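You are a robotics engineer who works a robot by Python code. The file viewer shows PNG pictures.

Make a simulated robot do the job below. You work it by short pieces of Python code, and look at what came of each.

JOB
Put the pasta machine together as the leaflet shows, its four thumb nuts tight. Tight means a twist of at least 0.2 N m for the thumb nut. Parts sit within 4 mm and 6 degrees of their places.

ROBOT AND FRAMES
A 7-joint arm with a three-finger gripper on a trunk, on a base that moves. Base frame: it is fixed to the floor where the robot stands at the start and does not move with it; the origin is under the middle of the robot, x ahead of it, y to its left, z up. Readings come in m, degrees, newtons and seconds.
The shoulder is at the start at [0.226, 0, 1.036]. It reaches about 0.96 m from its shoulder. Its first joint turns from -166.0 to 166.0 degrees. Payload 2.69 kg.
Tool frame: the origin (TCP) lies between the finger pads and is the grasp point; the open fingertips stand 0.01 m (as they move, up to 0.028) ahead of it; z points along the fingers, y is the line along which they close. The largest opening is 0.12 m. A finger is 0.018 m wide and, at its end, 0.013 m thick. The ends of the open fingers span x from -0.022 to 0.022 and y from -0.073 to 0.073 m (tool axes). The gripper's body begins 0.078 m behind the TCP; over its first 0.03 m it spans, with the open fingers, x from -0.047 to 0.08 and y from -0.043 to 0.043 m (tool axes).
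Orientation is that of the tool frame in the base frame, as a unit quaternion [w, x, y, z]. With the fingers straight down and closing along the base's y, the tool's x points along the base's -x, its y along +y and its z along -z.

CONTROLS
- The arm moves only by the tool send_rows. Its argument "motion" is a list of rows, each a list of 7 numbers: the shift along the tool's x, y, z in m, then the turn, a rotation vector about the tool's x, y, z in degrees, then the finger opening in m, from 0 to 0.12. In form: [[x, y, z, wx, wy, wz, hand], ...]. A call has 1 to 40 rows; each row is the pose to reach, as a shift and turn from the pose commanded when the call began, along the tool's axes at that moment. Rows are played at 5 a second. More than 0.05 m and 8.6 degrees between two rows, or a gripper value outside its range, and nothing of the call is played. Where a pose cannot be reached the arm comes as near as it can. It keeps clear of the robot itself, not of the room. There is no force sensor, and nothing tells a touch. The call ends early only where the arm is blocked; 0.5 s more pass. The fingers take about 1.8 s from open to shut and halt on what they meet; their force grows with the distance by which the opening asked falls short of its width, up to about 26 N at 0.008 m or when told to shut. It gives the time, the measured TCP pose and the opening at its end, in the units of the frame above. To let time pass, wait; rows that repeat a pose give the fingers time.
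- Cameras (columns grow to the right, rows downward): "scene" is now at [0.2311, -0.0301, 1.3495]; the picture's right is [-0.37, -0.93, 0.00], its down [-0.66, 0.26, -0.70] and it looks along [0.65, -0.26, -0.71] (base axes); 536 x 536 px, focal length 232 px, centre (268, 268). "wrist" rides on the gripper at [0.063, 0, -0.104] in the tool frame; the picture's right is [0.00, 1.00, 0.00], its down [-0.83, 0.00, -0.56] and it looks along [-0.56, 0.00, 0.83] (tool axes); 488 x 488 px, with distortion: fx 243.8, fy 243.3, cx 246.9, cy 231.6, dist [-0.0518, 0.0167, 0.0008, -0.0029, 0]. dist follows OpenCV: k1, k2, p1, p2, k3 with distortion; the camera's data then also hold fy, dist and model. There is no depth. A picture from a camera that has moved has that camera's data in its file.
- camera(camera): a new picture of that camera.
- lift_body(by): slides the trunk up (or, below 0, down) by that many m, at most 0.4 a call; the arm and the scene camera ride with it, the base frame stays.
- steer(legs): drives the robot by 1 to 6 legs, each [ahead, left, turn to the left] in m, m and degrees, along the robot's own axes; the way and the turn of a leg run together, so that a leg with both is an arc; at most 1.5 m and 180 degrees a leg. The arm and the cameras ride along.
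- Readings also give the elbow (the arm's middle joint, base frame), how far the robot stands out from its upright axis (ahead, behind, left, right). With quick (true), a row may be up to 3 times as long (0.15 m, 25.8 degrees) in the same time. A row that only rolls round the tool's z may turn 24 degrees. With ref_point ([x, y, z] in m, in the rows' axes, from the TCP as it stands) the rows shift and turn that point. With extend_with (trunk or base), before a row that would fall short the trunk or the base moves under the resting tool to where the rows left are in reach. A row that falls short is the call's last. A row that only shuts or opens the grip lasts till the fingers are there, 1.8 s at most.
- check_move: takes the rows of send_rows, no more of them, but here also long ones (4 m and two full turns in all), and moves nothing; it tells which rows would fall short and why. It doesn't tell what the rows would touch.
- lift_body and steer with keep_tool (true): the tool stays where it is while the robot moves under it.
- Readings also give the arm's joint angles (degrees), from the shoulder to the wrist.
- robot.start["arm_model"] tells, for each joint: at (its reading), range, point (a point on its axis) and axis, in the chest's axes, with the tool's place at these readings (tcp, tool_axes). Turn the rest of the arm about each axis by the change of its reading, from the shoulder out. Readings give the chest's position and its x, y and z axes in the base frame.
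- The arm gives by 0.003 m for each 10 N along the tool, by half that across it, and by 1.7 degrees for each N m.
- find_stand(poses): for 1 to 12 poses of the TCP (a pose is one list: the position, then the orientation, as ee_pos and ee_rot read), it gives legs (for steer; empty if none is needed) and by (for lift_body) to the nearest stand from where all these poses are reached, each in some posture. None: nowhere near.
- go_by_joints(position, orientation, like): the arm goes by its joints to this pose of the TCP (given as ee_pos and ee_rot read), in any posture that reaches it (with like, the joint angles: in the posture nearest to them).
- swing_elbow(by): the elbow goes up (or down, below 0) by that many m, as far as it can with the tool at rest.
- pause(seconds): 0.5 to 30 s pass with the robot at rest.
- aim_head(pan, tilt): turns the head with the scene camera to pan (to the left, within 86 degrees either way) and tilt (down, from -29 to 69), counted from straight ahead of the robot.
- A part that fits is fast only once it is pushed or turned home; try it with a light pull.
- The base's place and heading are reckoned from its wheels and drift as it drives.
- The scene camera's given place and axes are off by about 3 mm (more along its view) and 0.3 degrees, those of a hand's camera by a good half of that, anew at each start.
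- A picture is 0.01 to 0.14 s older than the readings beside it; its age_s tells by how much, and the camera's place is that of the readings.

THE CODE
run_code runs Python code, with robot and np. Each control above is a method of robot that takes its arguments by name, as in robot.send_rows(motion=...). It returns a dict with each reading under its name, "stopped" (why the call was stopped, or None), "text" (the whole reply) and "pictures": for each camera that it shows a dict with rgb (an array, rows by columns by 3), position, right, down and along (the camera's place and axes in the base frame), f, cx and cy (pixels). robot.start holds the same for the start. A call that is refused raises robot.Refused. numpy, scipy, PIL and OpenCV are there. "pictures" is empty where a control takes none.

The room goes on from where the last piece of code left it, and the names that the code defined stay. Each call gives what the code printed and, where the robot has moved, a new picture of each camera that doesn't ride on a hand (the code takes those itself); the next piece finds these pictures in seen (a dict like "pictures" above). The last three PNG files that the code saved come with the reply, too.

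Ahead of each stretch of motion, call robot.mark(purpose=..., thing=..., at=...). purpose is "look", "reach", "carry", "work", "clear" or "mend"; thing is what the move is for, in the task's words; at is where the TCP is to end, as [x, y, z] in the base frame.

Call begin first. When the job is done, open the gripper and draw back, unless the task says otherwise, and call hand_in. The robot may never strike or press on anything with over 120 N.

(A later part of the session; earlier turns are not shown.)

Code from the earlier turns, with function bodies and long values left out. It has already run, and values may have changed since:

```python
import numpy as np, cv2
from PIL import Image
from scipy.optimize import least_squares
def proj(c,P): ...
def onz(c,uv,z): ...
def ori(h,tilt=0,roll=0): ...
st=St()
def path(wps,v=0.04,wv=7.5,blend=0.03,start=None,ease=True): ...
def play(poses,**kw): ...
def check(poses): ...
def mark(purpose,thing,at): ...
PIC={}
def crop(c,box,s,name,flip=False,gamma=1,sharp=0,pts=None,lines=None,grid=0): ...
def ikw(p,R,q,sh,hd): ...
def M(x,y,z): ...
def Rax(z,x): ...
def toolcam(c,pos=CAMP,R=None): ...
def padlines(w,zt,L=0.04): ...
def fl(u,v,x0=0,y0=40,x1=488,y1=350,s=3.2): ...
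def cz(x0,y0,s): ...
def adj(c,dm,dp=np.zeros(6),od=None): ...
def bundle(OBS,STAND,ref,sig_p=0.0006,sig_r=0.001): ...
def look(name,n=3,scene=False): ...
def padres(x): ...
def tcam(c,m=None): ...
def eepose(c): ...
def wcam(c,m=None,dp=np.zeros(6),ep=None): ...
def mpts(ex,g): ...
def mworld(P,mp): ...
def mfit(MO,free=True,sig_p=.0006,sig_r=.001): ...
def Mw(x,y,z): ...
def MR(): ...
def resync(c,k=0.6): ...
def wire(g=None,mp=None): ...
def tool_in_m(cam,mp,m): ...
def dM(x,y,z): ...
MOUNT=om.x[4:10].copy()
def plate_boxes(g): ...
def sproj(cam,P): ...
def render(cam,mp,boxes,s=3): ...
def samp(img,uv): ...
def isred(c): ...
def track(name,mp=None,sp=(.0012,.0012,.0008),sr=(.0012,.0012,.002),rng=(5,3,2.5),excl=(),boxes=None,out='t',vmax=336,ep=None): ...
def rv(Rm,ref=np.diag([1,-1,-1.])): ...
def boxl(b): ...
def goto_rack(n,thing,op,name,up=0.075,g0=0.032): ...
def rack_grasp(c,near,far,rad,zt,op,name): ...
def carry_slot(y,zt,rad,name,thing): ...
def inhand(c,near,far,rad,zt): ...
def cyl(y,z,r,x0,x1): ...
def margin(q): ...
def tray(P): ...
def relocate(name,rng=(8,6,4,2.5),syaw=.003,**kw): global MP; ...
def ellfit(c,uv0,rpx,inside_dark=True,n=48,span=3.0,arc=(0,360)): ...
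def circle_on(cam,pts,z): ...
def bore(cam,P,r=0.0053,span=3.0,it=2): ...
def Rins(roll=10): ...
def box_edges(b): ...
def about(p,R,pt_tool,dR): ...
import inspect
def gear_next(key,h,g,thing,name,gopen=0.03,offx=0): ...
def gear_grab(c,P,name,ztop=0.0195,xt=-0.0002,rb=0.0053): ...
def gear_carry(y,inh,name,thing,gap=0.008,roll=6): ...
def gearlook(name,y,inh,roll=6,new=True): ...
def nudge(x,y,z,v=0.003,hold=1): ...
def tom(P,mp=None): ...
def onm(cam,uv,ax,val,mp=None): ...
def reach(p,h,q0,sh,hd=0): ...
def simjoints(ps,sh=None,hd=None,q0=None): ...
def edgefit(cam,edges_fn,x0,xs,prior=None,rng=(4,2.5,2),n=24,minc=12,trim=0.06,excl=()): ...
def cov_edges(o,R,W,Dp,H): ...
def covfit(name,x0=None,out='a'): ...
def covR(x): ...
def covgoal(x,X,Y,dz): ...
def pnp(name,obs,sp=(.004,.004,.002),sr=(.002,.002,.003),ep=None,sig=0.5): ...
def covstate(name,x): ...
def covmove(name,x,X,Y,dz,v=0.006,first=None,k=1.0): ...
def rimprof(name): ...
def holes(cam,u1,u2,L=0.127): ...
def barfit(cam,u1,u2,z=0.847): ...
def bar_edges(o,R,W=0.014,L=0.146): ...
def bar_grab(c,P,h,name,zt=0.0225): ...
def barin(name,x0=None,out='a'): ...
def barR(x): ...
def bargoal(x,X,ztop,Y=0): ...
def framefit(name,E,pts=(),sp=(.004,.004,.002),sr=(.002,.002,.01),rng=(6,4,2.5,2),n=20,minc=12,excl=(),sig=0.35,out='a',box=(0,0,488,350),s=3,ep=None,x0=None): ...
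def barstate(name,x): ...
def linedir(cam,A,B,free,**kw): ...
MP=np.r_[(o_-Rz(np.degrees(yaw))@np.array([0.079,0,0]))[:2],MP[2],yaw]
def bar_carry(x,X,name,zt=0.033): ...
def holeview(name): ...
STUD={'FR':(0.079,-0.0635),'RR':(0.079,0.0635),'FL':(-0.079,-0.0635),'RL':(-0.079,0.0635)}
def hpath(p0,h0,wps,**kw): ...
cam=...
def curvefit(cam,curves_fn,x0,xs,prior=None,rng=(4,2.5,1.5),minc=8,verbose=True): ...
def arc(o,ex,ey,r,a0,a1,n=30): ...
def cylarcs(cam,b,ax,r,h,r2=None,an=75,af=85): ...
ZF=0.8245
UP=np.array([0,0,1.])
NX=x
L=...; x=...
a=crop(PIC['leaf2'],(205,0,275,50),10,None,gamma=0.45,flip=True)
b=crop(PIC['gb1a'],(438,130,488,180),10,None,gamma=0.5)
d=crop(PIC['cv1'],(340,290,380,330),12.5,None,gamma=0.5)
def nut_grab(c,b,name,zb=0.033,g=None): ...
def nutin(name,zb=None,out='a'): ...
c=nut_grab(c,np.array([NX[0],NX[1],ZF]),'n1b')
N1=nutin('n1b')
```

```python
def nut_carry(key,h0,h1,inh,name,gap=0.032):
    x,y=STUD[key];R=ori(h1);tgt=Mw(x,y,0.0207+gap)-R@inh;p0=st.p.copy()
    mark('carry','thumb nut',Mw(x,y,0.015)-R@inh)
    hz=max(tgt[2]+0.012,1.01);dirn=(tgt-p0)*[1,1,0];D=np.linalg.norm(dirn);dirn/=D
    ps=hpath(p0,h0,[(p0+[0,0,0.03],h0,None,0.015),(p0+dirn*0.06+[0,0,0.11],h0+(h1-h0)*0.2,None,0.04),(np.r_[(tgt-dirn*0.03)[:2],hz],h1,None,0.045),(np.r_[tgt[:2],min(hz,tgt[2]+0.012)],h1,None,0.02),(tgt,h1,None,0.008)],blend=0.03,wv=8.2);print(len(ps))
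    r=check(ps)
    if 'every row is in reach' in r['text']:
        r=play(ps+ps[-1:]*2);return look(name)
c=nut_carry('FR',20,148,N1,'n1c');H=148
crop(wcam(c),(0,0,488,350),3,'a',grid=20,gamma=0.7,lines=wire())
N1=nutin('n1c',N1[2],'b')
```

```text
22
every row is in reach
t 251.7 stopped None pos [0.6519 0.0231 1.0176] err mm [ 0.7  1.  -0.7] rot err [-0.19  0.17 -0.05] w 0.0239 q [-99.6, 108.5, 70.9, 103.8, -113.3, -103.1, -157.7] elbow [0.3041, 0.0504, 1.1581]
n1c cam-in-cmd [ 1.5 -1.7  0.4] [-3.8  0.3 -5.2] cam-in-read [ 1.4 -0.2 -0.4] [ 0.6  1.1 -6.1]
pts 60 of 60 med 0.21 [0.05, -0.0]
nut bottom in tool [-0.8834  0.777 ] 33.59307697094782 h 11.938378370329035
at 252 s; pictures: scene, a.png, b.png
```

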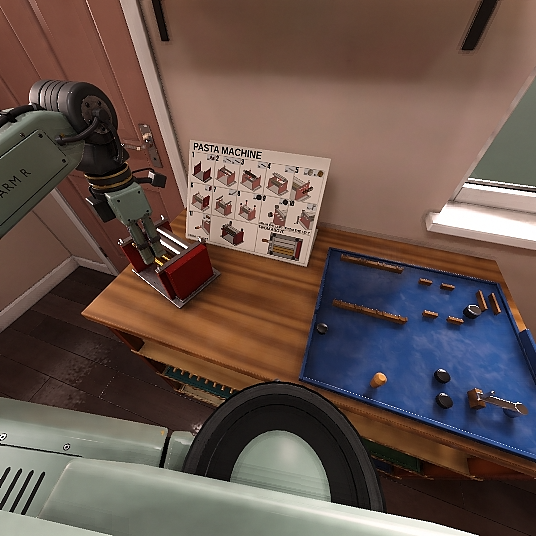

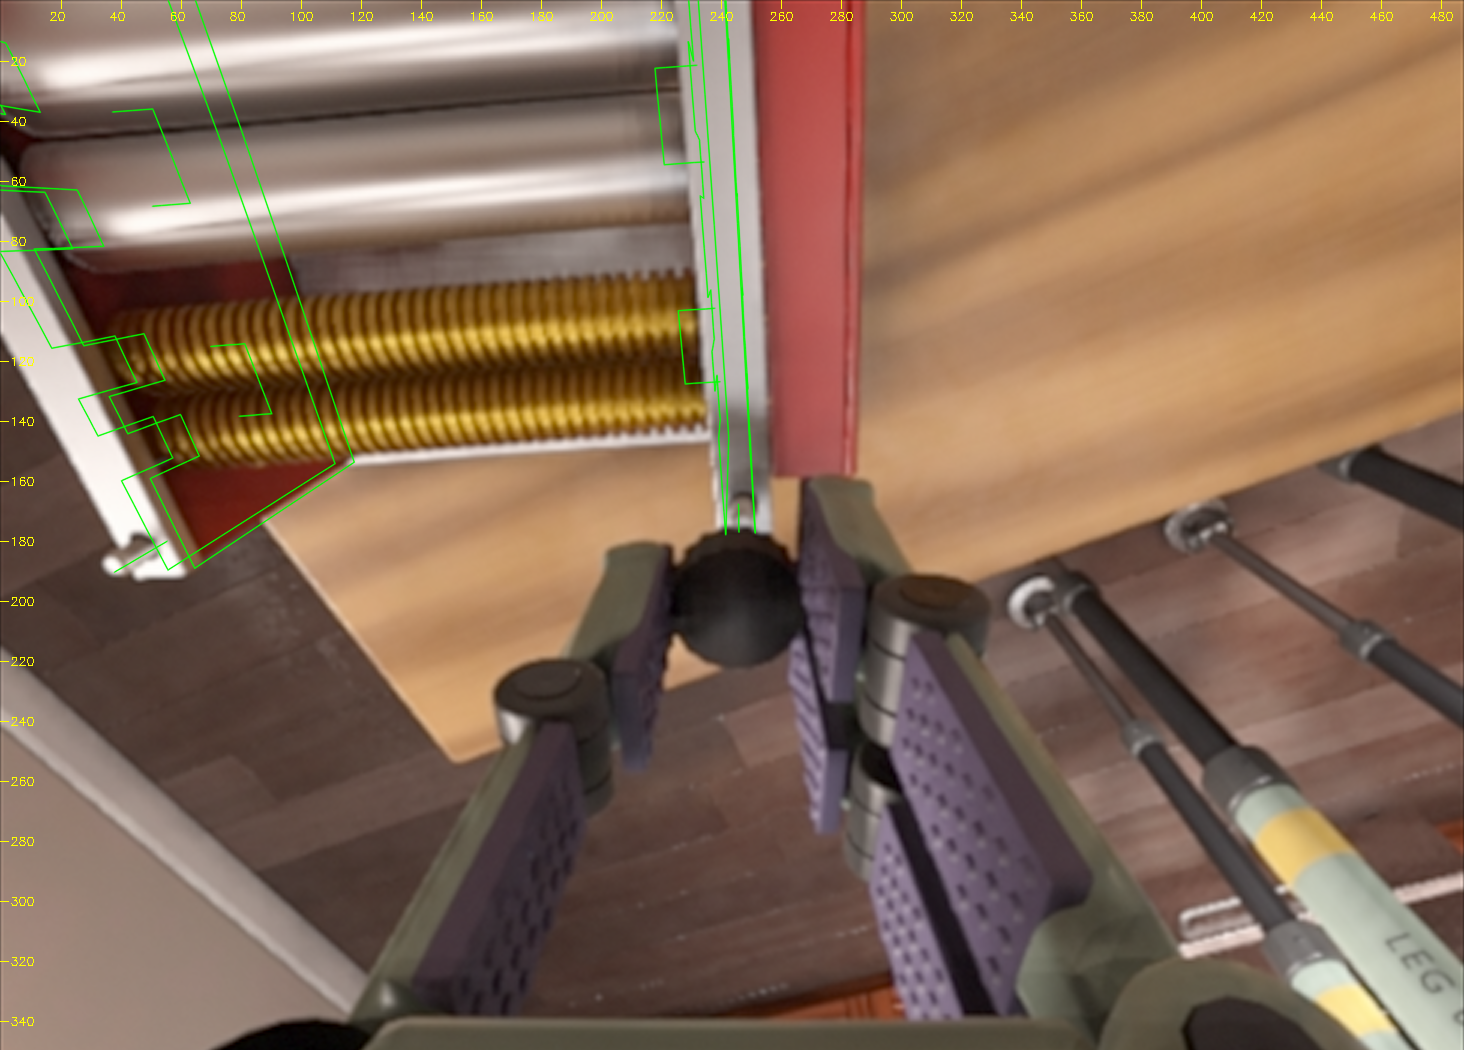

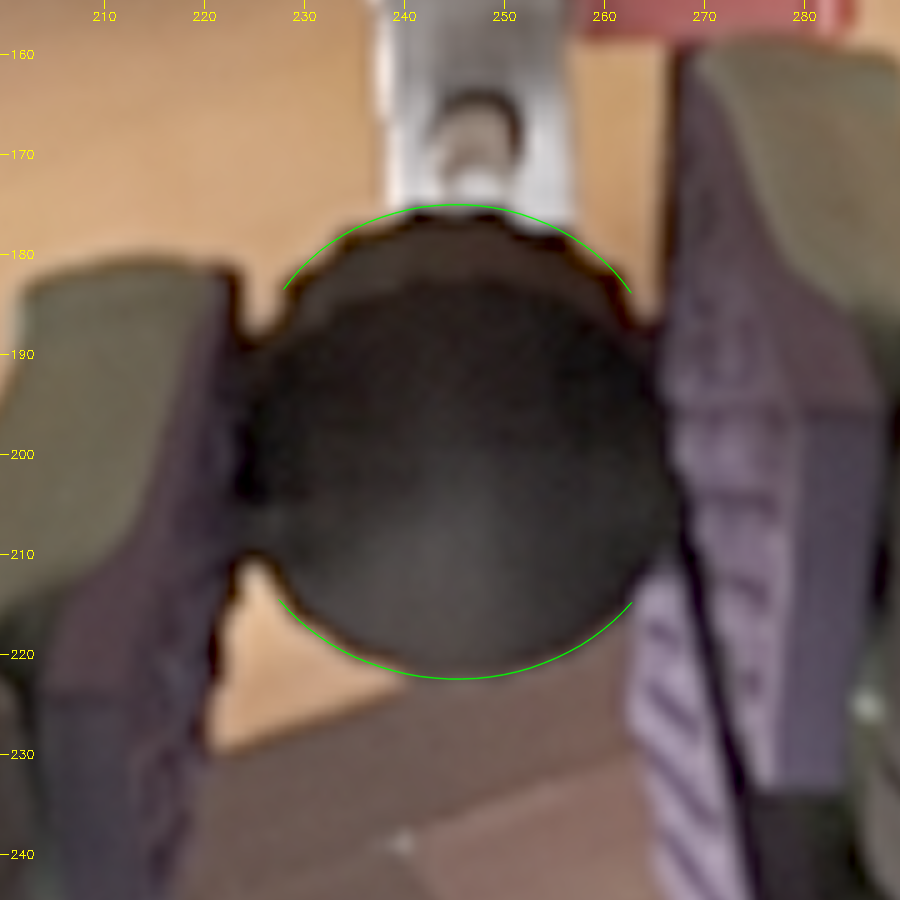

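```python
BOX={'base':(-105,117,-75,75,-112,-106),'pR':(75,83,-72,72,-106,0),'pL':(-83,-75,-72,72,-106,0),'bR':(71.9,86.1,-73,73,0,6),'bL':(-86.1,-71.9,-73,73,0,6),'cov':(86.6,108.2,-57,56.6,-106,6)}
OCC={'cut':(-75,75,-51,-10,-27,-6),'rol':(-75,75,-1,51,-29.5,-3),'sc':(-75,75,-41,36,-50,-30),'axL':(-105,-83,-46,44,-22,-11)}
HANDM=np.array([(262,152),(295,155),(310,186),(337,192),(337,215),(425,325),(425,488),(105,488),(105,335),(158,240),(158,215),(186,203),(196,176),(222,174),(235,168),(258,168)],np.float32)
def rayhit(o,P,b,m=0.0):
    lo=np.array(b[0::2])-m;hi=np.array(b[1::2])+m;d=P-o;d=np.where(np.abs(d)<1e-9,1e-9,d);t0=(lo-o)/d;t1=(hi-o)/d
    tn=np.minimum(t0,t1).max(1);tf=np.maximum(t0,t1).min(1);return (tn<tf)&(tn<1)&(tf>0)
def sil_points(cam,boxes,occ,step=2.0,near=None):
    o=tom(cam['position'])*1000;P=[];T=[];N=[]
    for nm,b in boxes.items():
        B=np.array(b,float).reshape(3,2)
        for ax in range(3):
            i,j=[k for k in range(3) if k!=ax]
            for si in(0,1):
                for sj in(0,1):
                    vi=(o[i]-B[i,si])*(2*si-1)>0;vj=(o[j]-B[j,sj])*(2*sj-1)>0
                    if vi==vj: continue
                    L=B[ax,1]-B[ax,0];n=max(2,int(L/step));Q=np.zeros((n,3));Q[:,ax]=np.linspace(B[ax,0]+1.5,B[ax,1]-1.5,n);Q[:,i]=B[i,si];Q[:,j]=B[j,sj]
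                    ok=np.ones(n,bool)
                    for n2,b2 in list(boxes.items())+list(occ.items()):
                        if n2!=nm: ok&=~rayhit(o,Q+(o-Q)/np.linalg.norm(o-Q,axis=1)[:,None]*0.5,b2,0.0 if n2 in boxes else 1.5)
                    P.append(Q[ok]);T.append(np.repeat([np.eye(3)[ax]],ok.sum(),0));N+=[nm]*int(ok.sum())
    return np.vstack(P),np.vstack(T),np.array(N)
def gtrack(name,pts=(),sp=(.002,.002,.0012),sr=(.002,.002,.004),rng=(4,2.5,2),minc=15,x0=None,ep=None,out='a',mask=HANDM,boxes=None,occ=None,focus=None,sig=0.3,cov=None):
    c=PIC[name];ep=ep or eepose(c);img=c['f32'];x=np.zeros(6) if x0 is None else np.array(x0);xp=x.copy()
    PP=mworld(np.array([o[0] for o in pts])*.001,MP) if len(pts) else None;UU=np.array([o[1] for o in pts],float)
    for R_ in rng:
        cam=wcam(c,None,x,ep);Pm,Tm,N=sil_points(cam,boxes or BOX,OCC if occ is None else occ);P=mworld(Pm*.001,MP);T=Tm@MR().T
        uv,ok=sproj(cam,P);ok&=(uv>5).all(1)&(uv[:,0]<482)&(uv[:,1]<334)
        ok&=np.array([cv2.pointPolygonTest(mask,(float(u[0]),float(u[1])),True)<-2 for u in uv]);P,T,uv,Pm,N=P[ok],T[ok],uv[ok],Pm[ok],N[ok]
        tg=proj(cam,P+T*1e-4)-uv;sc=np.linalg.norm(tg,axis=1)*10;tg/=np.linalg.norm(tg,axis=1)[:,None];nn=np.c_[-tg[:,1],tg[:,0]]
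        ts=np.arange(-R_-1,R_+1.01,0.2);I=[];D=[]
        for i in range(len(P)):
            if sc[i]<0.25: continue
            pr=np.mean([samp(img,uv[i]+tg[i]*k+nn[i]*ts[:,None]) for k in(-0.7,0,0.7)],0);g=np.linalg.norm(pr[10:]-pr[:-10],axis=1);j=g.argmax()
            if g[j]<minc or j in(0,len(g)-1): continue
            k=0.5*(g[j-1]-g[j+1])/(g[j-1]-2*g[j]+g[j+1]-1e-9);I.append(i);D.append(ts[j+5]+k*.2)
        I=np.array(I);tgt=uv[I]+nn[I]*np.array(D)[:,None]
        W=np.minimum(1,sc[I])**.5*(1 if focus is None else 1/(1+(np.linalg.norm(Pm[I]-focus,axis=1)/70)**2)**.5)
        def f(x):
            cam=wcam(c,None,x,ep);r=((proj(cam,P[I])-tgt)*nn[I]).sum(1);s_=0.7 if R_<4 else 1.5;r=W*np.sign(r)*s_*np.sqrt(np.log1p((r/s_)**2))/1.0
            return np.r_[r,((proj(cam,PP)-UU)/sig).ravel() if PP is not None else [],(x[:3]-xp[:3])/sp,(x[3:]-xp[3:])/sr]
        o=least_squares(f,x,x_scale=[.001]*6);x=o.x
    cam=wcam(c,None,x,ep);r=((proj(cam,P[I])-tgt)*nn[I]).sum(1);pm,Rm=tool_in_m(cam,MP,MOUNT);c['cam']=cam;c['pm']=pm;c['Rm']=Rm;c['dx']=x
    print(name,'n',len(I),'med',np.median(np.abs(r)).round(2),'pts',np.round(proj(cam,PP)-UU,1).tolist() if PP is not None else '','dx',np.round(x*1000,1),'sd',np.round(np.sqrt(np.diag(np.linalg.inv(o.jac.T@o.jac)))*1000,1))
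    if out:
        b=crop(cam,(0,0,488,300),3,None,grid=20,gamma=0.7,lines=[mworld(np.c_[X+.003*np.cos(np.linspace(0,6.3,20)),Y+.003*np.sin(np.linspace(0,6.3,20)),np.full(20,z)],MP) for X,Y in STUD.values() for z in(0.006,0.0207)])
        for u,e in zip(tgt,r): cv2.circle(b,(int(u[0]*3+1),int(u[1]*3+1)),2,(0,255,255) if abs(e)<.8 else (255,0,255),-1)
        Image.fromarray(b).save(out+'.png')
    return pm,Rm
def nutstate(name,key,inh,**kw):
    X,Y=STUD[key];pm,Rm=gtrack(name,focus=np.array([X,Y,0.01])*1000,**kw);off=(pm+Rm@inh-[X,Y,0.0207])*1000;print('nut off stud tip',np.round(off,2),'tilt',np.round(np.degrees(Rm[:2,2]),2));return off
off=nutstate('n1c','FR',N1)
cam=c['cam'];crop(cam,(225,150,270,190),20,'b',grid=5,gamma=0.8,sharp=0.5,lines=[arc(Mw(*STUD['FR'],z),MR()[:,0],MR()[:,1],r,0,360) for z,r in((0.006,0.0035),(0.0207,0.00225))])
```

```text
n1c n 246 med 0.23 pts  dx [-0.6  1.5 -1.  -0.6  0.5  2.3] sd [0.5 0.4 0.4 1.9 1.9 2.5]
nut off stud tip [-1.49 -0.54 30.59] tilt [ 0.27 -0.05]
at 252 s; pictures: a.png, b.png
```

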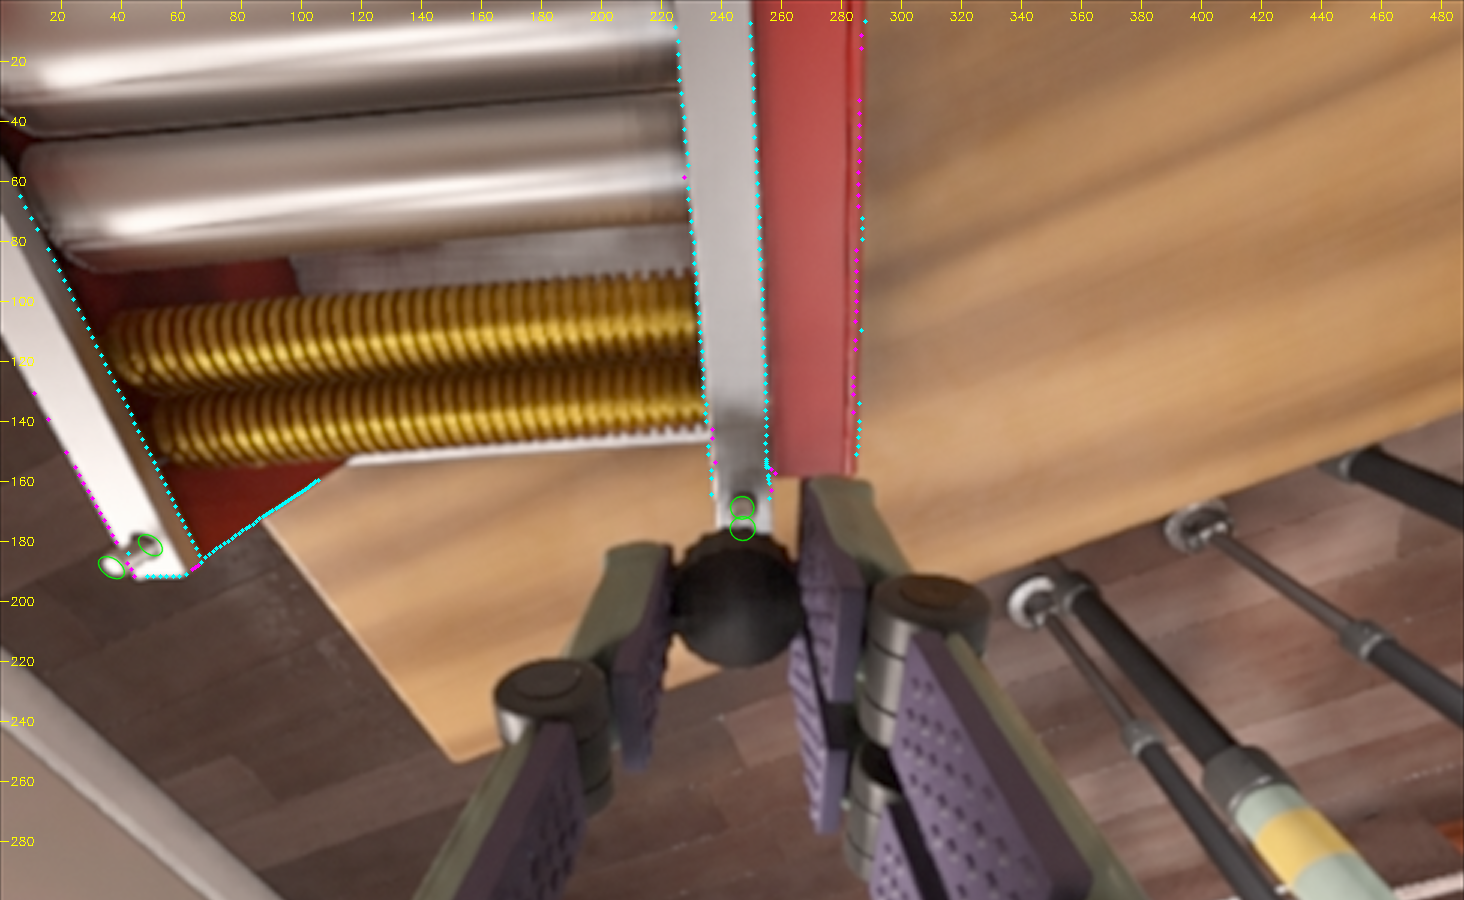

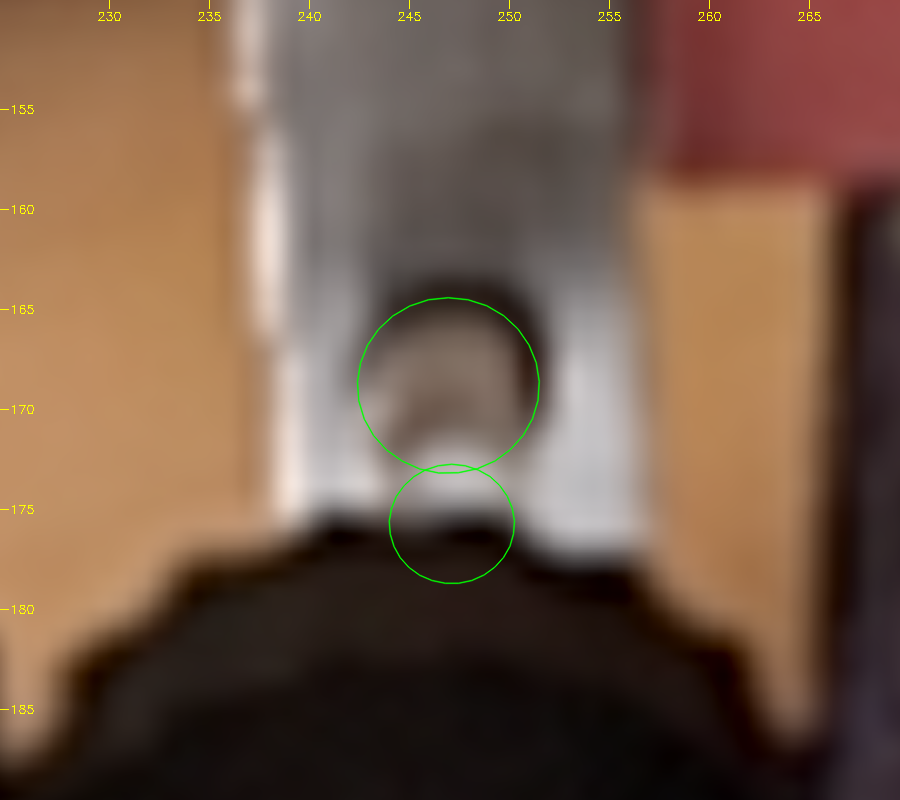

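```python
ROLL={'y1':[38.0,-16.3,12.8],'y2':[11.7,-16.3,12.8],'y3':[-20.4,-16.3,10.0],'y4':[-40.8,-16.3,10.0]}
def rollsil(o,Y,Z,r,side):
    d=np.array([o[1]-Y,o[2]-Z]);D=np.linalg.norm(d);a=np.arccos(r/D);b=np.arctan2(d[1],d[0])-side*a;return Y+r*np.cos(b),Z+r*np.sin(b)
RS={('y1',1):12.8,('y2',-1):12.8,('y3',1):10.0,('y4',-1):10.0}
_sil0=globals().get('_sil0',sil_points)
def sil_points(cam,boxes,occ,step=2.0,near=None):
    P,T,N=_sil0(cam,boxes,occ,step);o=tom(cam['position'])*1000
    for (k,sd),r in RS.items():
        y,z=rollsil(o,ROLL[k][0],ROLL[k][1],r,sd);Q=np.c_[np.arange(-66,67,3.),np.full(45,y),np.full(45,z)];ok=np.ones(45,bool)
        for b in boxes.values(): ok&=~rayhit(o,Q,b,1.0)
        for k2,(Y,Z,r2) in ROLL.items():
            if k2!=k:
                d=np.array([o[1]-y,o[2]-z]);d/=np.linalg.norm(d);v=np.array([Y-y,Z-z])
                if v@d>0 and abs(v[0]*d[1]-v[1]*d[0])<r2+1.5: ok[:]=False
        P=np.vstack([P,Q[ok]]);T=np.vstack([T,np.repeat([[1.,0,0]],ok.sum(),0)]);N=np.r_[N,[k]*int(ok.sum())]
    return P,T,N
def rollcal(name):
    cam=PIC[name]['cam'];o=tom(cam['position'])*1000
    for (k,sd),r in list(RS.items()):
        def fn(x):
            y,z=rollsil(o,ROLL[k][0],ROLL[k][1],x[0],sd);return [(Mw(-0.04,y*.001,z*.001),Mw(0.04,y*.001,z*.001))]
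        try: x,L=edgefit(cam,fn,[r],[1.],rng=(2.5,2),n=40);print(k,sd,x);RS[(k,sd)]=float(x[0])
        except Exception as e: print(k,sd,'unseen')
RSx=dict(RS);RS={}
off=nutstate('n1c','FR',N1,pts=[((79,-63.5,20.7),(247.2,174.7)),((79,-63.5,6),(247.2,168.3)),((-79,-63.5,20.7),(37.5,188))],out=None)
RS=RSx;rollcal('n1c')
off=nutstate('n1c','FR',N1,out=None)
```

```text
n1c n 237 med 0.44 pts [[-0.0, 0.2], [-0.2, -0.2], [-0.1, 0.1]] dx [-0.9  1.8 -0.2 -0.5  0.3  1.2] sd [0.2 0.2 0.4 1.9 1.9 1.4]
nut off stud tip [-1.56 -0.87 31.35] tilt [ 0.26 -0.04]
y1 1 unseen
edges 20 of 40 med 0.26 per edge [(20, 0.0)]
y2 -1 [12.3858]
edges 39 of 40 med 0.18 per edge [(39, 0.03)]
y3 1 [10.3582]
edges 38 of 40 med 0.18 per edge [(38, -0.01)]
y4 -1 [8.7847]
n1c n 348 med 0.28 pts  dx [-0.9  1.8 -0.9 -0.7  0.6  0.7] sd [0.2 0.2 0.4 1.9 1.9 1.9]
nut off stud tip [-1.57 -0.94 30.71] tilt [ 0.28 -0.05]
at 252 s; pictures: none, as the robot has not moved
```

```python
def nut_down(off,gap=2.5):
    d=np.array([-off[0],-off[1],gap-off[2]])*0.001
    ps=path([(st.p+dM(*(d*[1,1,0.4])),None,None,0.009),(st.p+dM(*d),None,None,0.007)],blend=0.003);return play(ps+ps[-1:]*2)
nut_down(off);c=look('n1d');off=nutstate('n1d','FR',N1,x0=PIC['n1c']['dx'])
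```

```text
t 253.2 stopped None pos [0.6517 0.0214 0.9885] err mm [ 0.4  1.1 -1.6] rot err [-0.19  0.17 -0.05] w 0.0239 q [-100.2, 106.2, 72.9, 106.8, -111.0, -101.1, -158.8] elbow [0.3034, 0.0543, 1.1452]
n1d cam-in-cmd [ 1.1 -0.8  2.5] [-2.3 -0.3 -5.5] cam-in-read [1.3 0.7 0.8] [ 2.1  0.6 -6.4]
n1d n 281 med 0.29 pts  dx [-1.6  2.5 -0.7 -0.9  0.8 -0.8] sd [0.2 0.2 0.4 1.9 2.  1.8]
nut off stud tip [ 0.16 -1.28  1.18] tilt [ 0.25 -0.07]
at 253 s; pictures: scene, a.png
```

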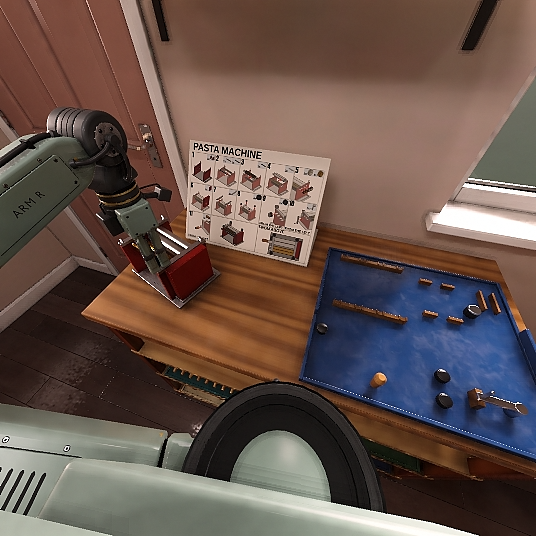

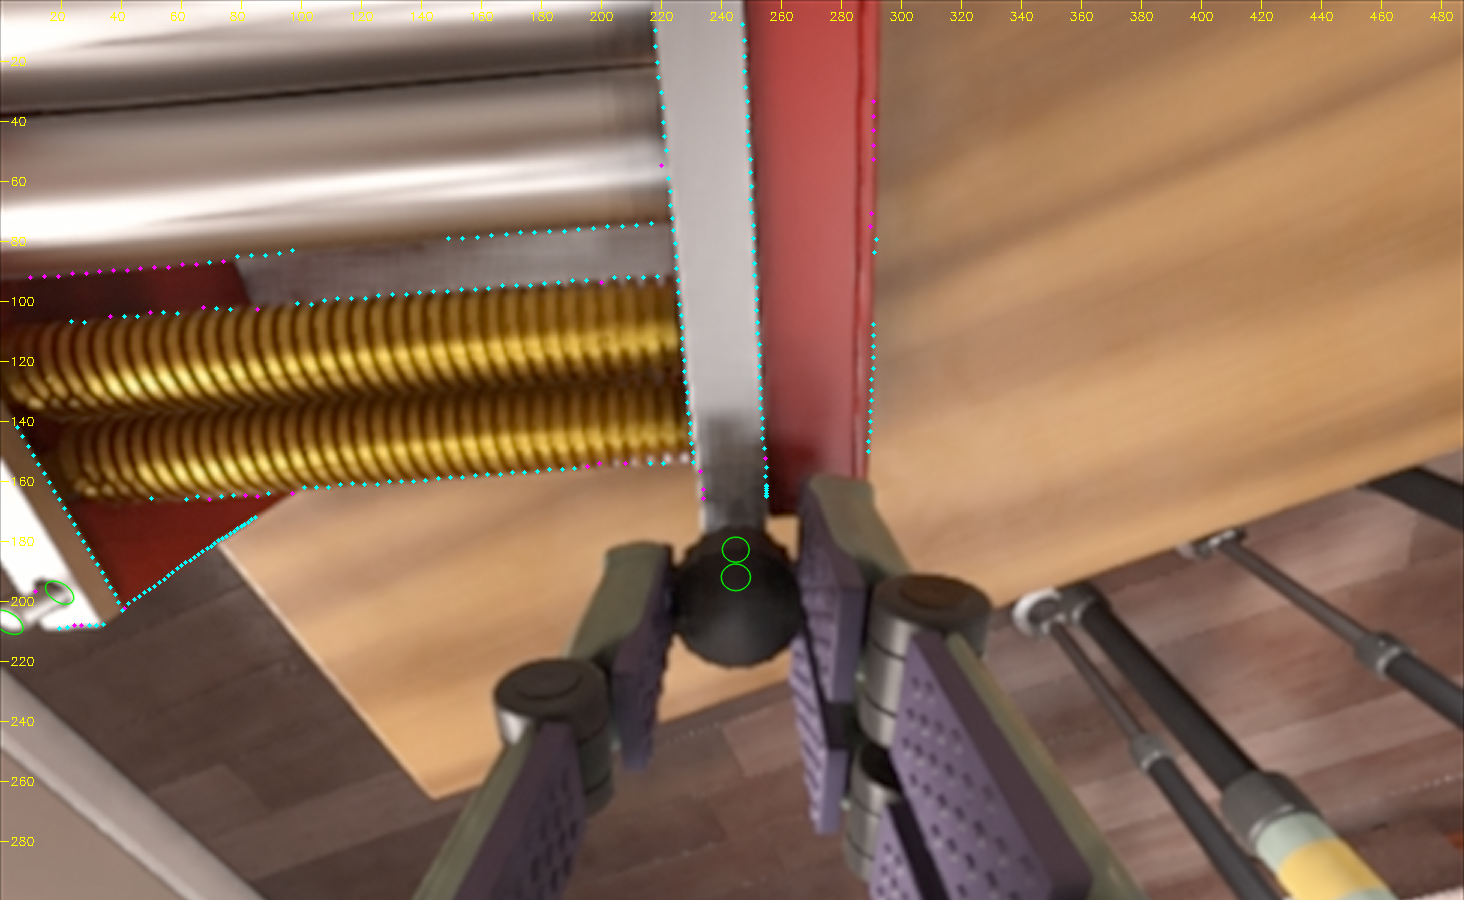

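```python
for k,(u0,u1,v0) in(('n1c',(259,264,158)),('n1d',(258,263,171))):
    img=PIC[k]['f32'];pr=img[v0-4:v0+6,u0:u1,1].mean(1);a,b=pr[:2].mean(),pr[-2:].mean();v=v0+5.5-((pr-a)/(b-a)).clip(0,1).sum();print(k,v,onm(PIC[k]['cam'],((u0+u1-1)/2,v),2,0.006)*1000)
RS[('y4',-1)]=10.0
off=nutstate('n1d','FR',N1,x0=PIC['n1c']['dx'],out=None)
print(onm(PIC['n1d']['cam'],(260,v),2,0.006)*1000)
```

```text
n1c 159.04718 [ 89.9669 -56.926    6.    ]
n1d 172.12427 [ 89.3669 -56.7066   6.    ]
n1d n 284 med 0.32 pts  dx [-1.6  2.4 -0.6 -0.8  0.7  0.1] sd [0.2 0.2 0.4 1.9 2.  1.9]
nut off stud tip [ 0.22 -1.28  1.29] tilt [ 0.25 -0.07]
[ 89.4138 -56.7273   6.    ]
at 253 s; pictures: none, as the robot has not moved
```

```python
nudge(-0.2,1.4,0,v=0.002,hold=1);c=look('n1e');off=nutstate('n1e','FR',N1,x0=PIC['n1d']['dx'],out=None)
if np.linalg.norm(off[:2])<0.6:
    nudge(-off[0]*0.5,-off[1]*0.5,-off[2]-4,v=0.002,hold=1);c=look('n1f');off=nutstate('n1f','FR',N1,x0=PIC['n1e']['dx']);nutin('n1f',N1[2],'b')
```

```text
t 253.9 stopped None pos [0.6537 0.0214 0.9903] err mm [1.1 1.6 0.2] rot err [-0.19  0.17 -0.05] w 0.0239 q [-100.0, 106.2, 72.9, 106.5, -110.9, -101.1, -158.7] elbow [0.3023, 0.0521, 1.1461]
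n1e cam-in-cmd [ 0.3 -2.3  1.8] [-4.7 -1.2 -4.4] cam-in-read [ 0.2 -0.   1.9] [-0.3 -0.3 -5.2]
n1e n 272 med 0.53 pts  dx [-1.6  2.2  0.9 -0.8  0.6 -2.2] sd [0.2 0.2 0.7 2.  2.  1.9]
nut off stud tip [-0.91 -0.01  4.03] tilt [ 0.31 -0.1 ]
at 254 s; pictures: scene
```

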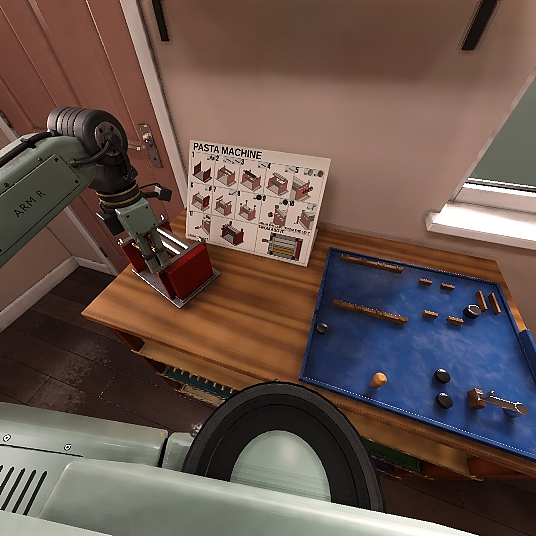

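```python
def chain(prev,name):
    a,b=PIC[prev],PIC[name];return (Mw(*a['pm'])+b['cmd_p']-a['cmd_p'],b['cmd_R']@a['cmd_R'].T@MR()@a['Rm'])
off=nutstate('n1e','FR',N1,ep=chain('n1d','n1e'),sp=(.0012,.0012,.001),rng=(4,3,2.5,2))
d=np.abs(PIC['n1e']['f32']-PIC['n1d']['f32']).mean(2);Image.fromarray(np.clip(d*4,0,255).astype(np.uint8)).resize((976,976)).save('b.png')
```

```text
n1e n 276 med 0.32 pts  dx [ 0.3  0.7  0.3 -0.3  0.1  0. ] sd [0.2 0.2 0.4 1.9 1.9 1.9]
nut off stud tip [-0.72  0.11  1.61] tilt [ 0.27 -0.06]
at 254 s; pictures: a.png, b.png
```

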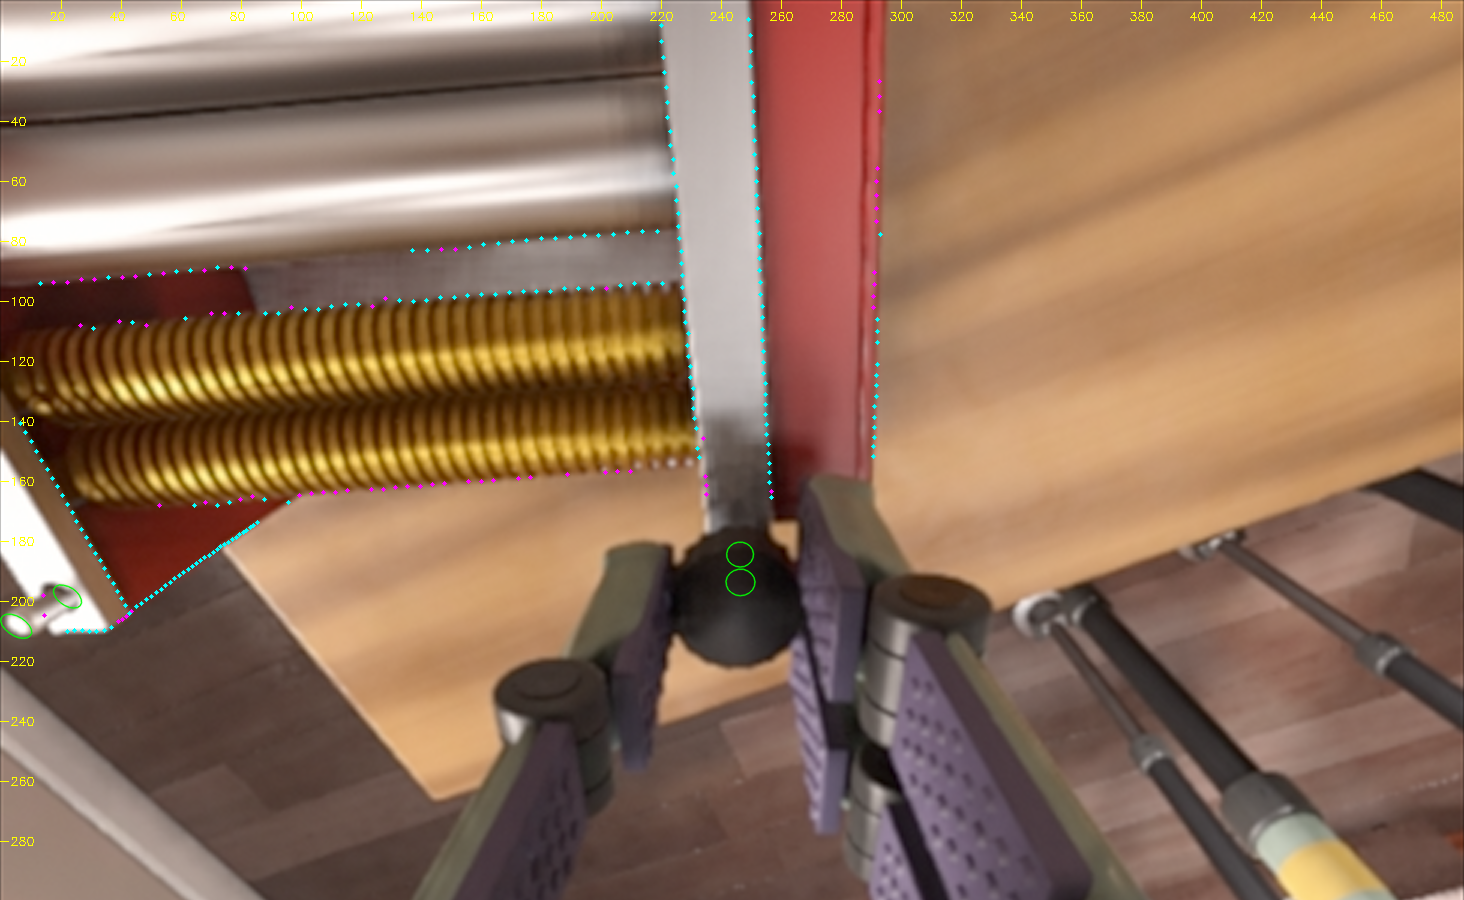

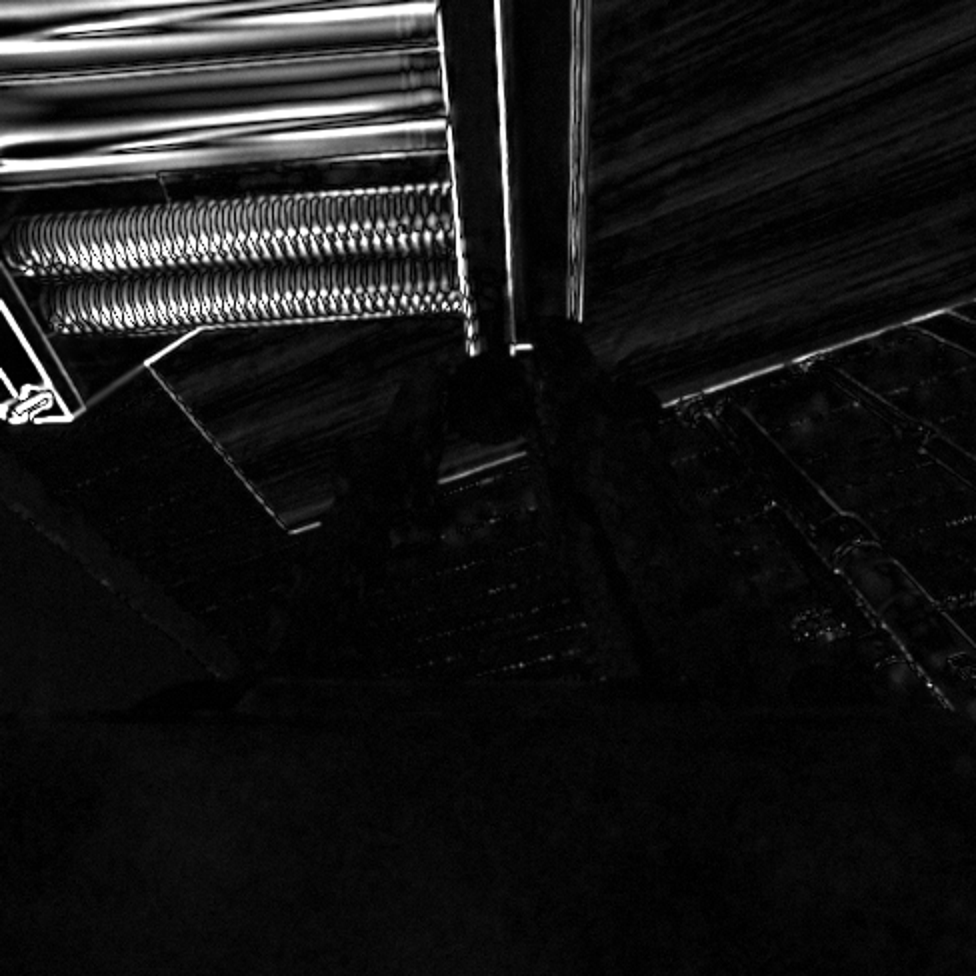

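```python
ps=path([(st.p+dM(0.0005,0,-0.0008),None,None,0.001),(st.p+dM(0.0005,0,-0.0052),None,None,0.002)],blend=0.0003);r=play(ps+ps[-1:])
c=look('n1f');off=nutstate('n1f','FR',N1,ep=chain('n1e','n1f'),sp=(.0012,.0012,.002),rng=(4,3,2.5,2),out=None);nutin('n1f',N1[2],'b')
```

```text
t 255.2 stopped None pos [0.6515 0.0207 0.9853] err mm [-0.9  1.3  0.4] rot err [-0.16  0.28 -0.05] w 0.0239 q [-100.0, 105.9, 73.2, 107.0, -110.5, -100.9, -159.0] elbow [0.301, 0.0579, 1.1422]
n1f cam-in-cmd [-0.1 -2.4  0.3] [-1.8 -1.2 -4.9] cam-in-read [ 1.1 -1.3  0.5] [ 3.1  1.6 -5.8]
n1f n 271 med 0.49 pts  dx [-0.5  0.   4.7  0.2 -0.  -2.9] sd [0.2 0.2 0.6 1.9 2.  1.9]
nut off stud tip [ 0.02 -0.37  1.1 ] tilt [ 0.25 -0.07]
pts 59 of 60 med 0.18 [0.04, 0.02]
nut bottom in tool [-0.8303  0.7566] 33.59307697094782 h 12.051287686854957
at 255 s; pictures: scene, b.png
```

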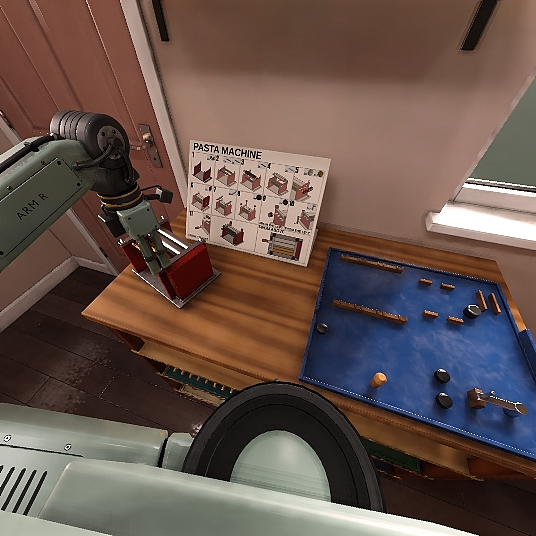

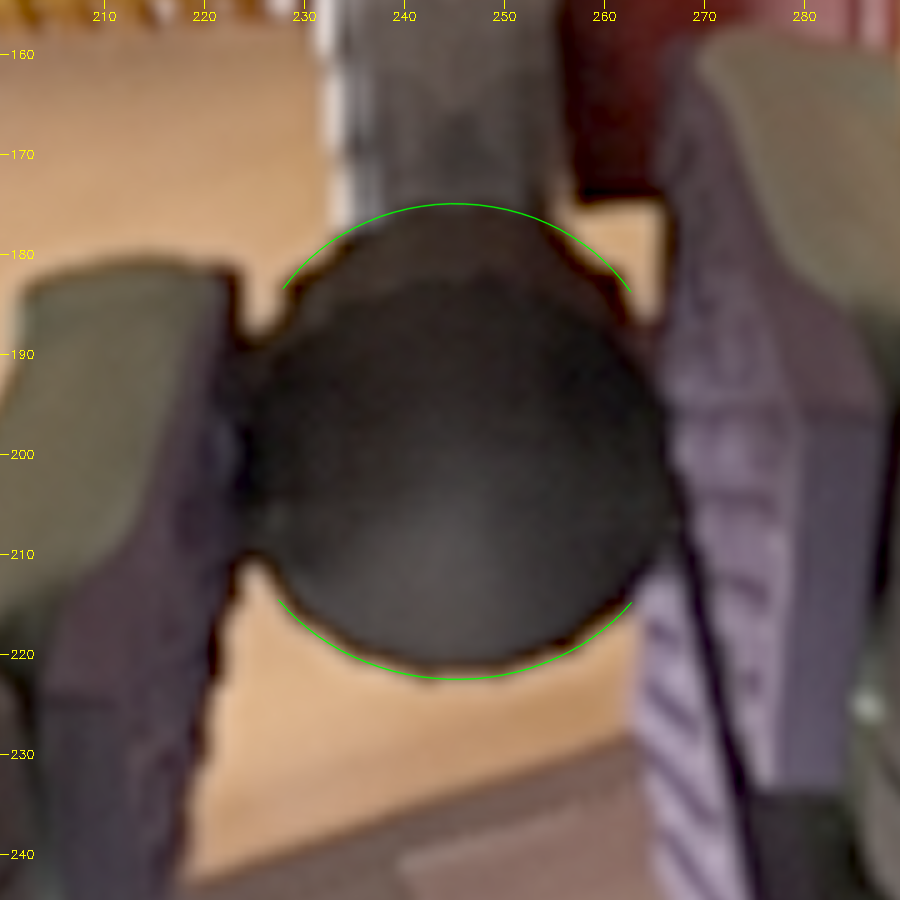

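```python
import io,contextlib
src=inspect.getsource(gtrack).replace("c['dx']=x","c['dx']=x;c['score']=float(np.exp(-(r/0.6)**2).sum())")
exec(src)
def nutstate(name,key,inh,dzs=(-4,-2,0,2,4),out=None,ep=None,**kw):
    X,Y=STUD[key];best=None;ep=ep or eepose(PIC[name]);kw.setdefault('rng',(3,2.5,2));S=[]
    for dz in dzs:
        with contextlib.redirect_stdout(io.StringIO()):
            gtrack(name,focus=np.array([X,Y,0.01])*1000,ep=ep,x0=[0,0,dz*.001,0,0,0],out=None,**kw)
        cc=PIC[name];S.append((round(cc['score']),round(cc['dx'][2]*1000,1)))
        if best is None or cc['score']>best[0]: best=(cc['score'],cc['dx'].copy())
    x0=best[1].copy();x0[3:]=0;print(S)
    pm,Rm=gtrack(name,focus=np.array([X,Y,0.01])*1000,ep=ep,x0=x0,out=out,**{**kw,'rng':(2.5,2)})
    off=(pm+Rm@inh-[X,Y,0.0207])*1000;print('nut off stud tip',np.round(off,2),'tilt',np.round(np.degrees(Rm[:2,2]),2));return off
off=nutstate('n1e','FR',N1,ep=chain('n1d','n1e'))
off=nutstate('n1f','FR',N1,ep=chain('n1e','n1f'),out='a')
```

```text
[(166, np.float64(-0.3)), (169, np.float64(0.0)), (163, np.float64(0.3)), (135, np.float64(3.6)), (150, np.float64(4.7))]
n1e n 273 med 0.33 pts  dx [ 0.4  0.7  0.3 -0.5  0.2 -0.1] sd [0.2 0.2 0.4 1.9 2.  1.9]
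nut off stud tip [-0.73  0.11  1.62] tilt [ 0.27 -0.06]
[(130, np.float64(-0.9)), (162, np.float64(0.8)), (163, np.float64(1.1)), (130, np.float64(3.7)), (143, np.float64(5.2))]
n1f n 268 med 0.34 pts  dx [-0.5 -0.1  1.3 -0.4  0.2 -0.6] sd [0.2 0.2 0.4 1.9 2.  1.9]
nut off stud tip [ 0.08 -0.29 -2.27] tilt [ 0.3  -0.06]
at 255 s; pictures: a.png
```

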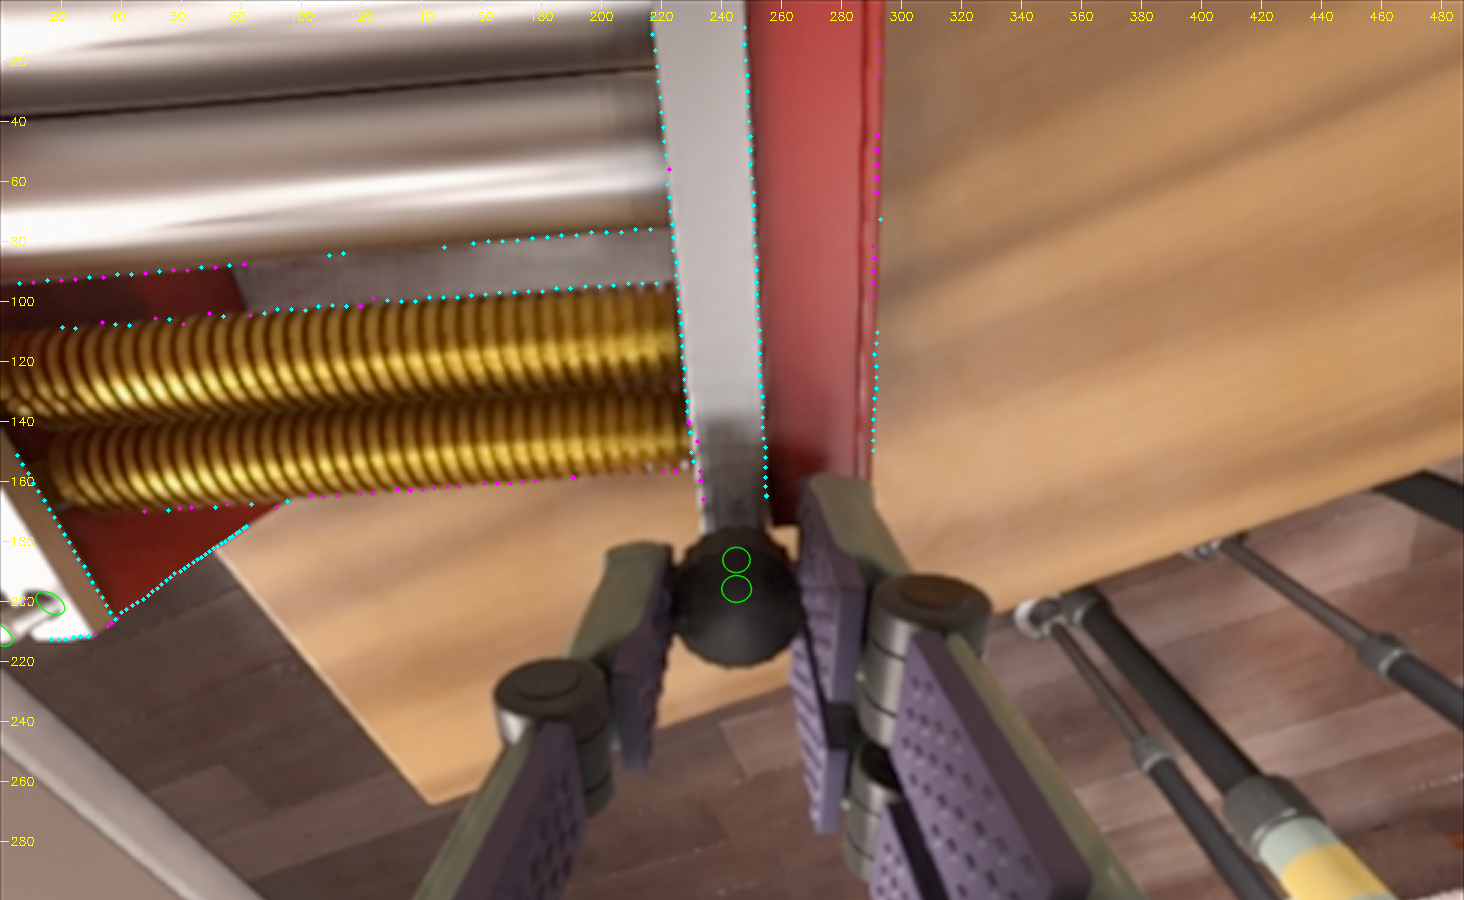

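```python
nudge(0,0.1,-3,v=0.002,hold=1)
c=look('n1g');off=nutstate('n1g','FR',N1,ep=chain('n1f','n1g'));nutin('n1g',N1[2],None)
```

```text
t 256.3 stopped None pos [0.6521 0.0217 0.9811] err mm [-0.4  2.4 -0.8] rot err [0.09 0.33 0.09] w 0.0239 q [-100.0, 105.6, 73.6, 107.3, -110.2, -100.8, -159.1] elbow [0.3009, 0.0575, 1.1363]
n1g cam-in-cmd [-0.7 -1.8  3.1] [-5.8 -7.1 -4.9] cam-in-read [0.3 0.3 1.9] [-4.1 -1.3 -3.3]
[(151, np.float64(-1.9)), (145, np.float64(-1.5)), (123, np.float64(1.3)), (132, np.float64(2.4)), (138, np.float64(3.0))]
n1g n 261 med 0.42 pts  dx [-0.8  0.7 -1.5 -0.5  0.2  0.8] sd [0.2 0.2 0.5 1.9 2.  1.9]
nut off stud tip [-0.14 -1.24 -6.76] tilt [ 0.33 -0.06]
pts 52 of 60 med 0.22 [-0.01, -0.01]
nut bottom in tool [-0.8396  0.722 ] 33.59307697094782 h 12.044567653553392
at 256 s; pictures: scene
```

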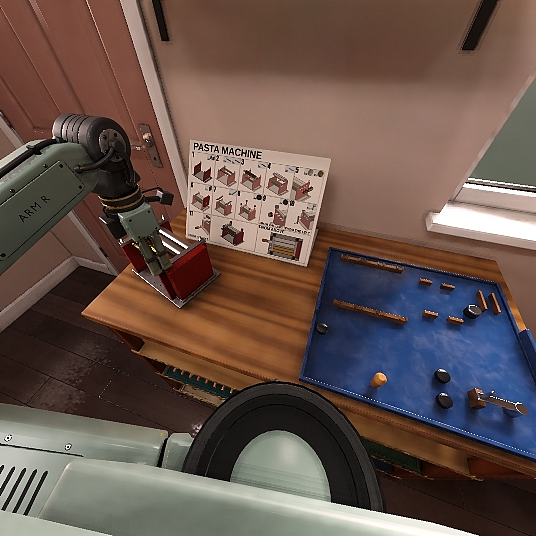

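```python
nudge(0,0.6,-6,v=0.0025,hold=1)
c=look('n1h');off=nutstate('n1h','FR',N1,ep=chain('n1g','n1h'),out='a');nutin('n1h',N1[2],None)
```

```text
t 257.3 stopped None pos [0.6515 0.0215 0.977 ] err mm [-1.5  2.5  1.1] rot err [0.13 0.44 0.06] w 0.0239 q [-100.3, 106.0, 74.3, 107.6, -110.3, -99.9, -159.0] elbow [0.3031, 0.0535, 1.141]
n1h cam-in-cmd [-2.3 -0.9 -0.7] [-1.7 -6.1 -7.9] cam-in-read [-0.5  0.7 -0.1] [ 0.4  1.6 -6.8]
[(98, np.float64(-1.2)), (115, np.float64(0.9)), (142, np.float64(2.9)), (144, np.float64(3.5)), (129, np.float64(4.4))]
n1h n 270 med 0.48 pts  dx [-1.1  0.9  3.9 -0.4  0.1 -0.6] sd [0.2 0.2 0.5 1.9 2.  1.9]
nut off stud tip [-0.4  -2.05 -8.84] tilt [ 0.35 -0.05]
pts 48 of 60 med 0.17 [0.06, -0.01]
nut bottom in tool [-0.8595  0.7229] 33.59307697094782 h 12.081642140350965
at 257 s; pictures: scene, a.png
```

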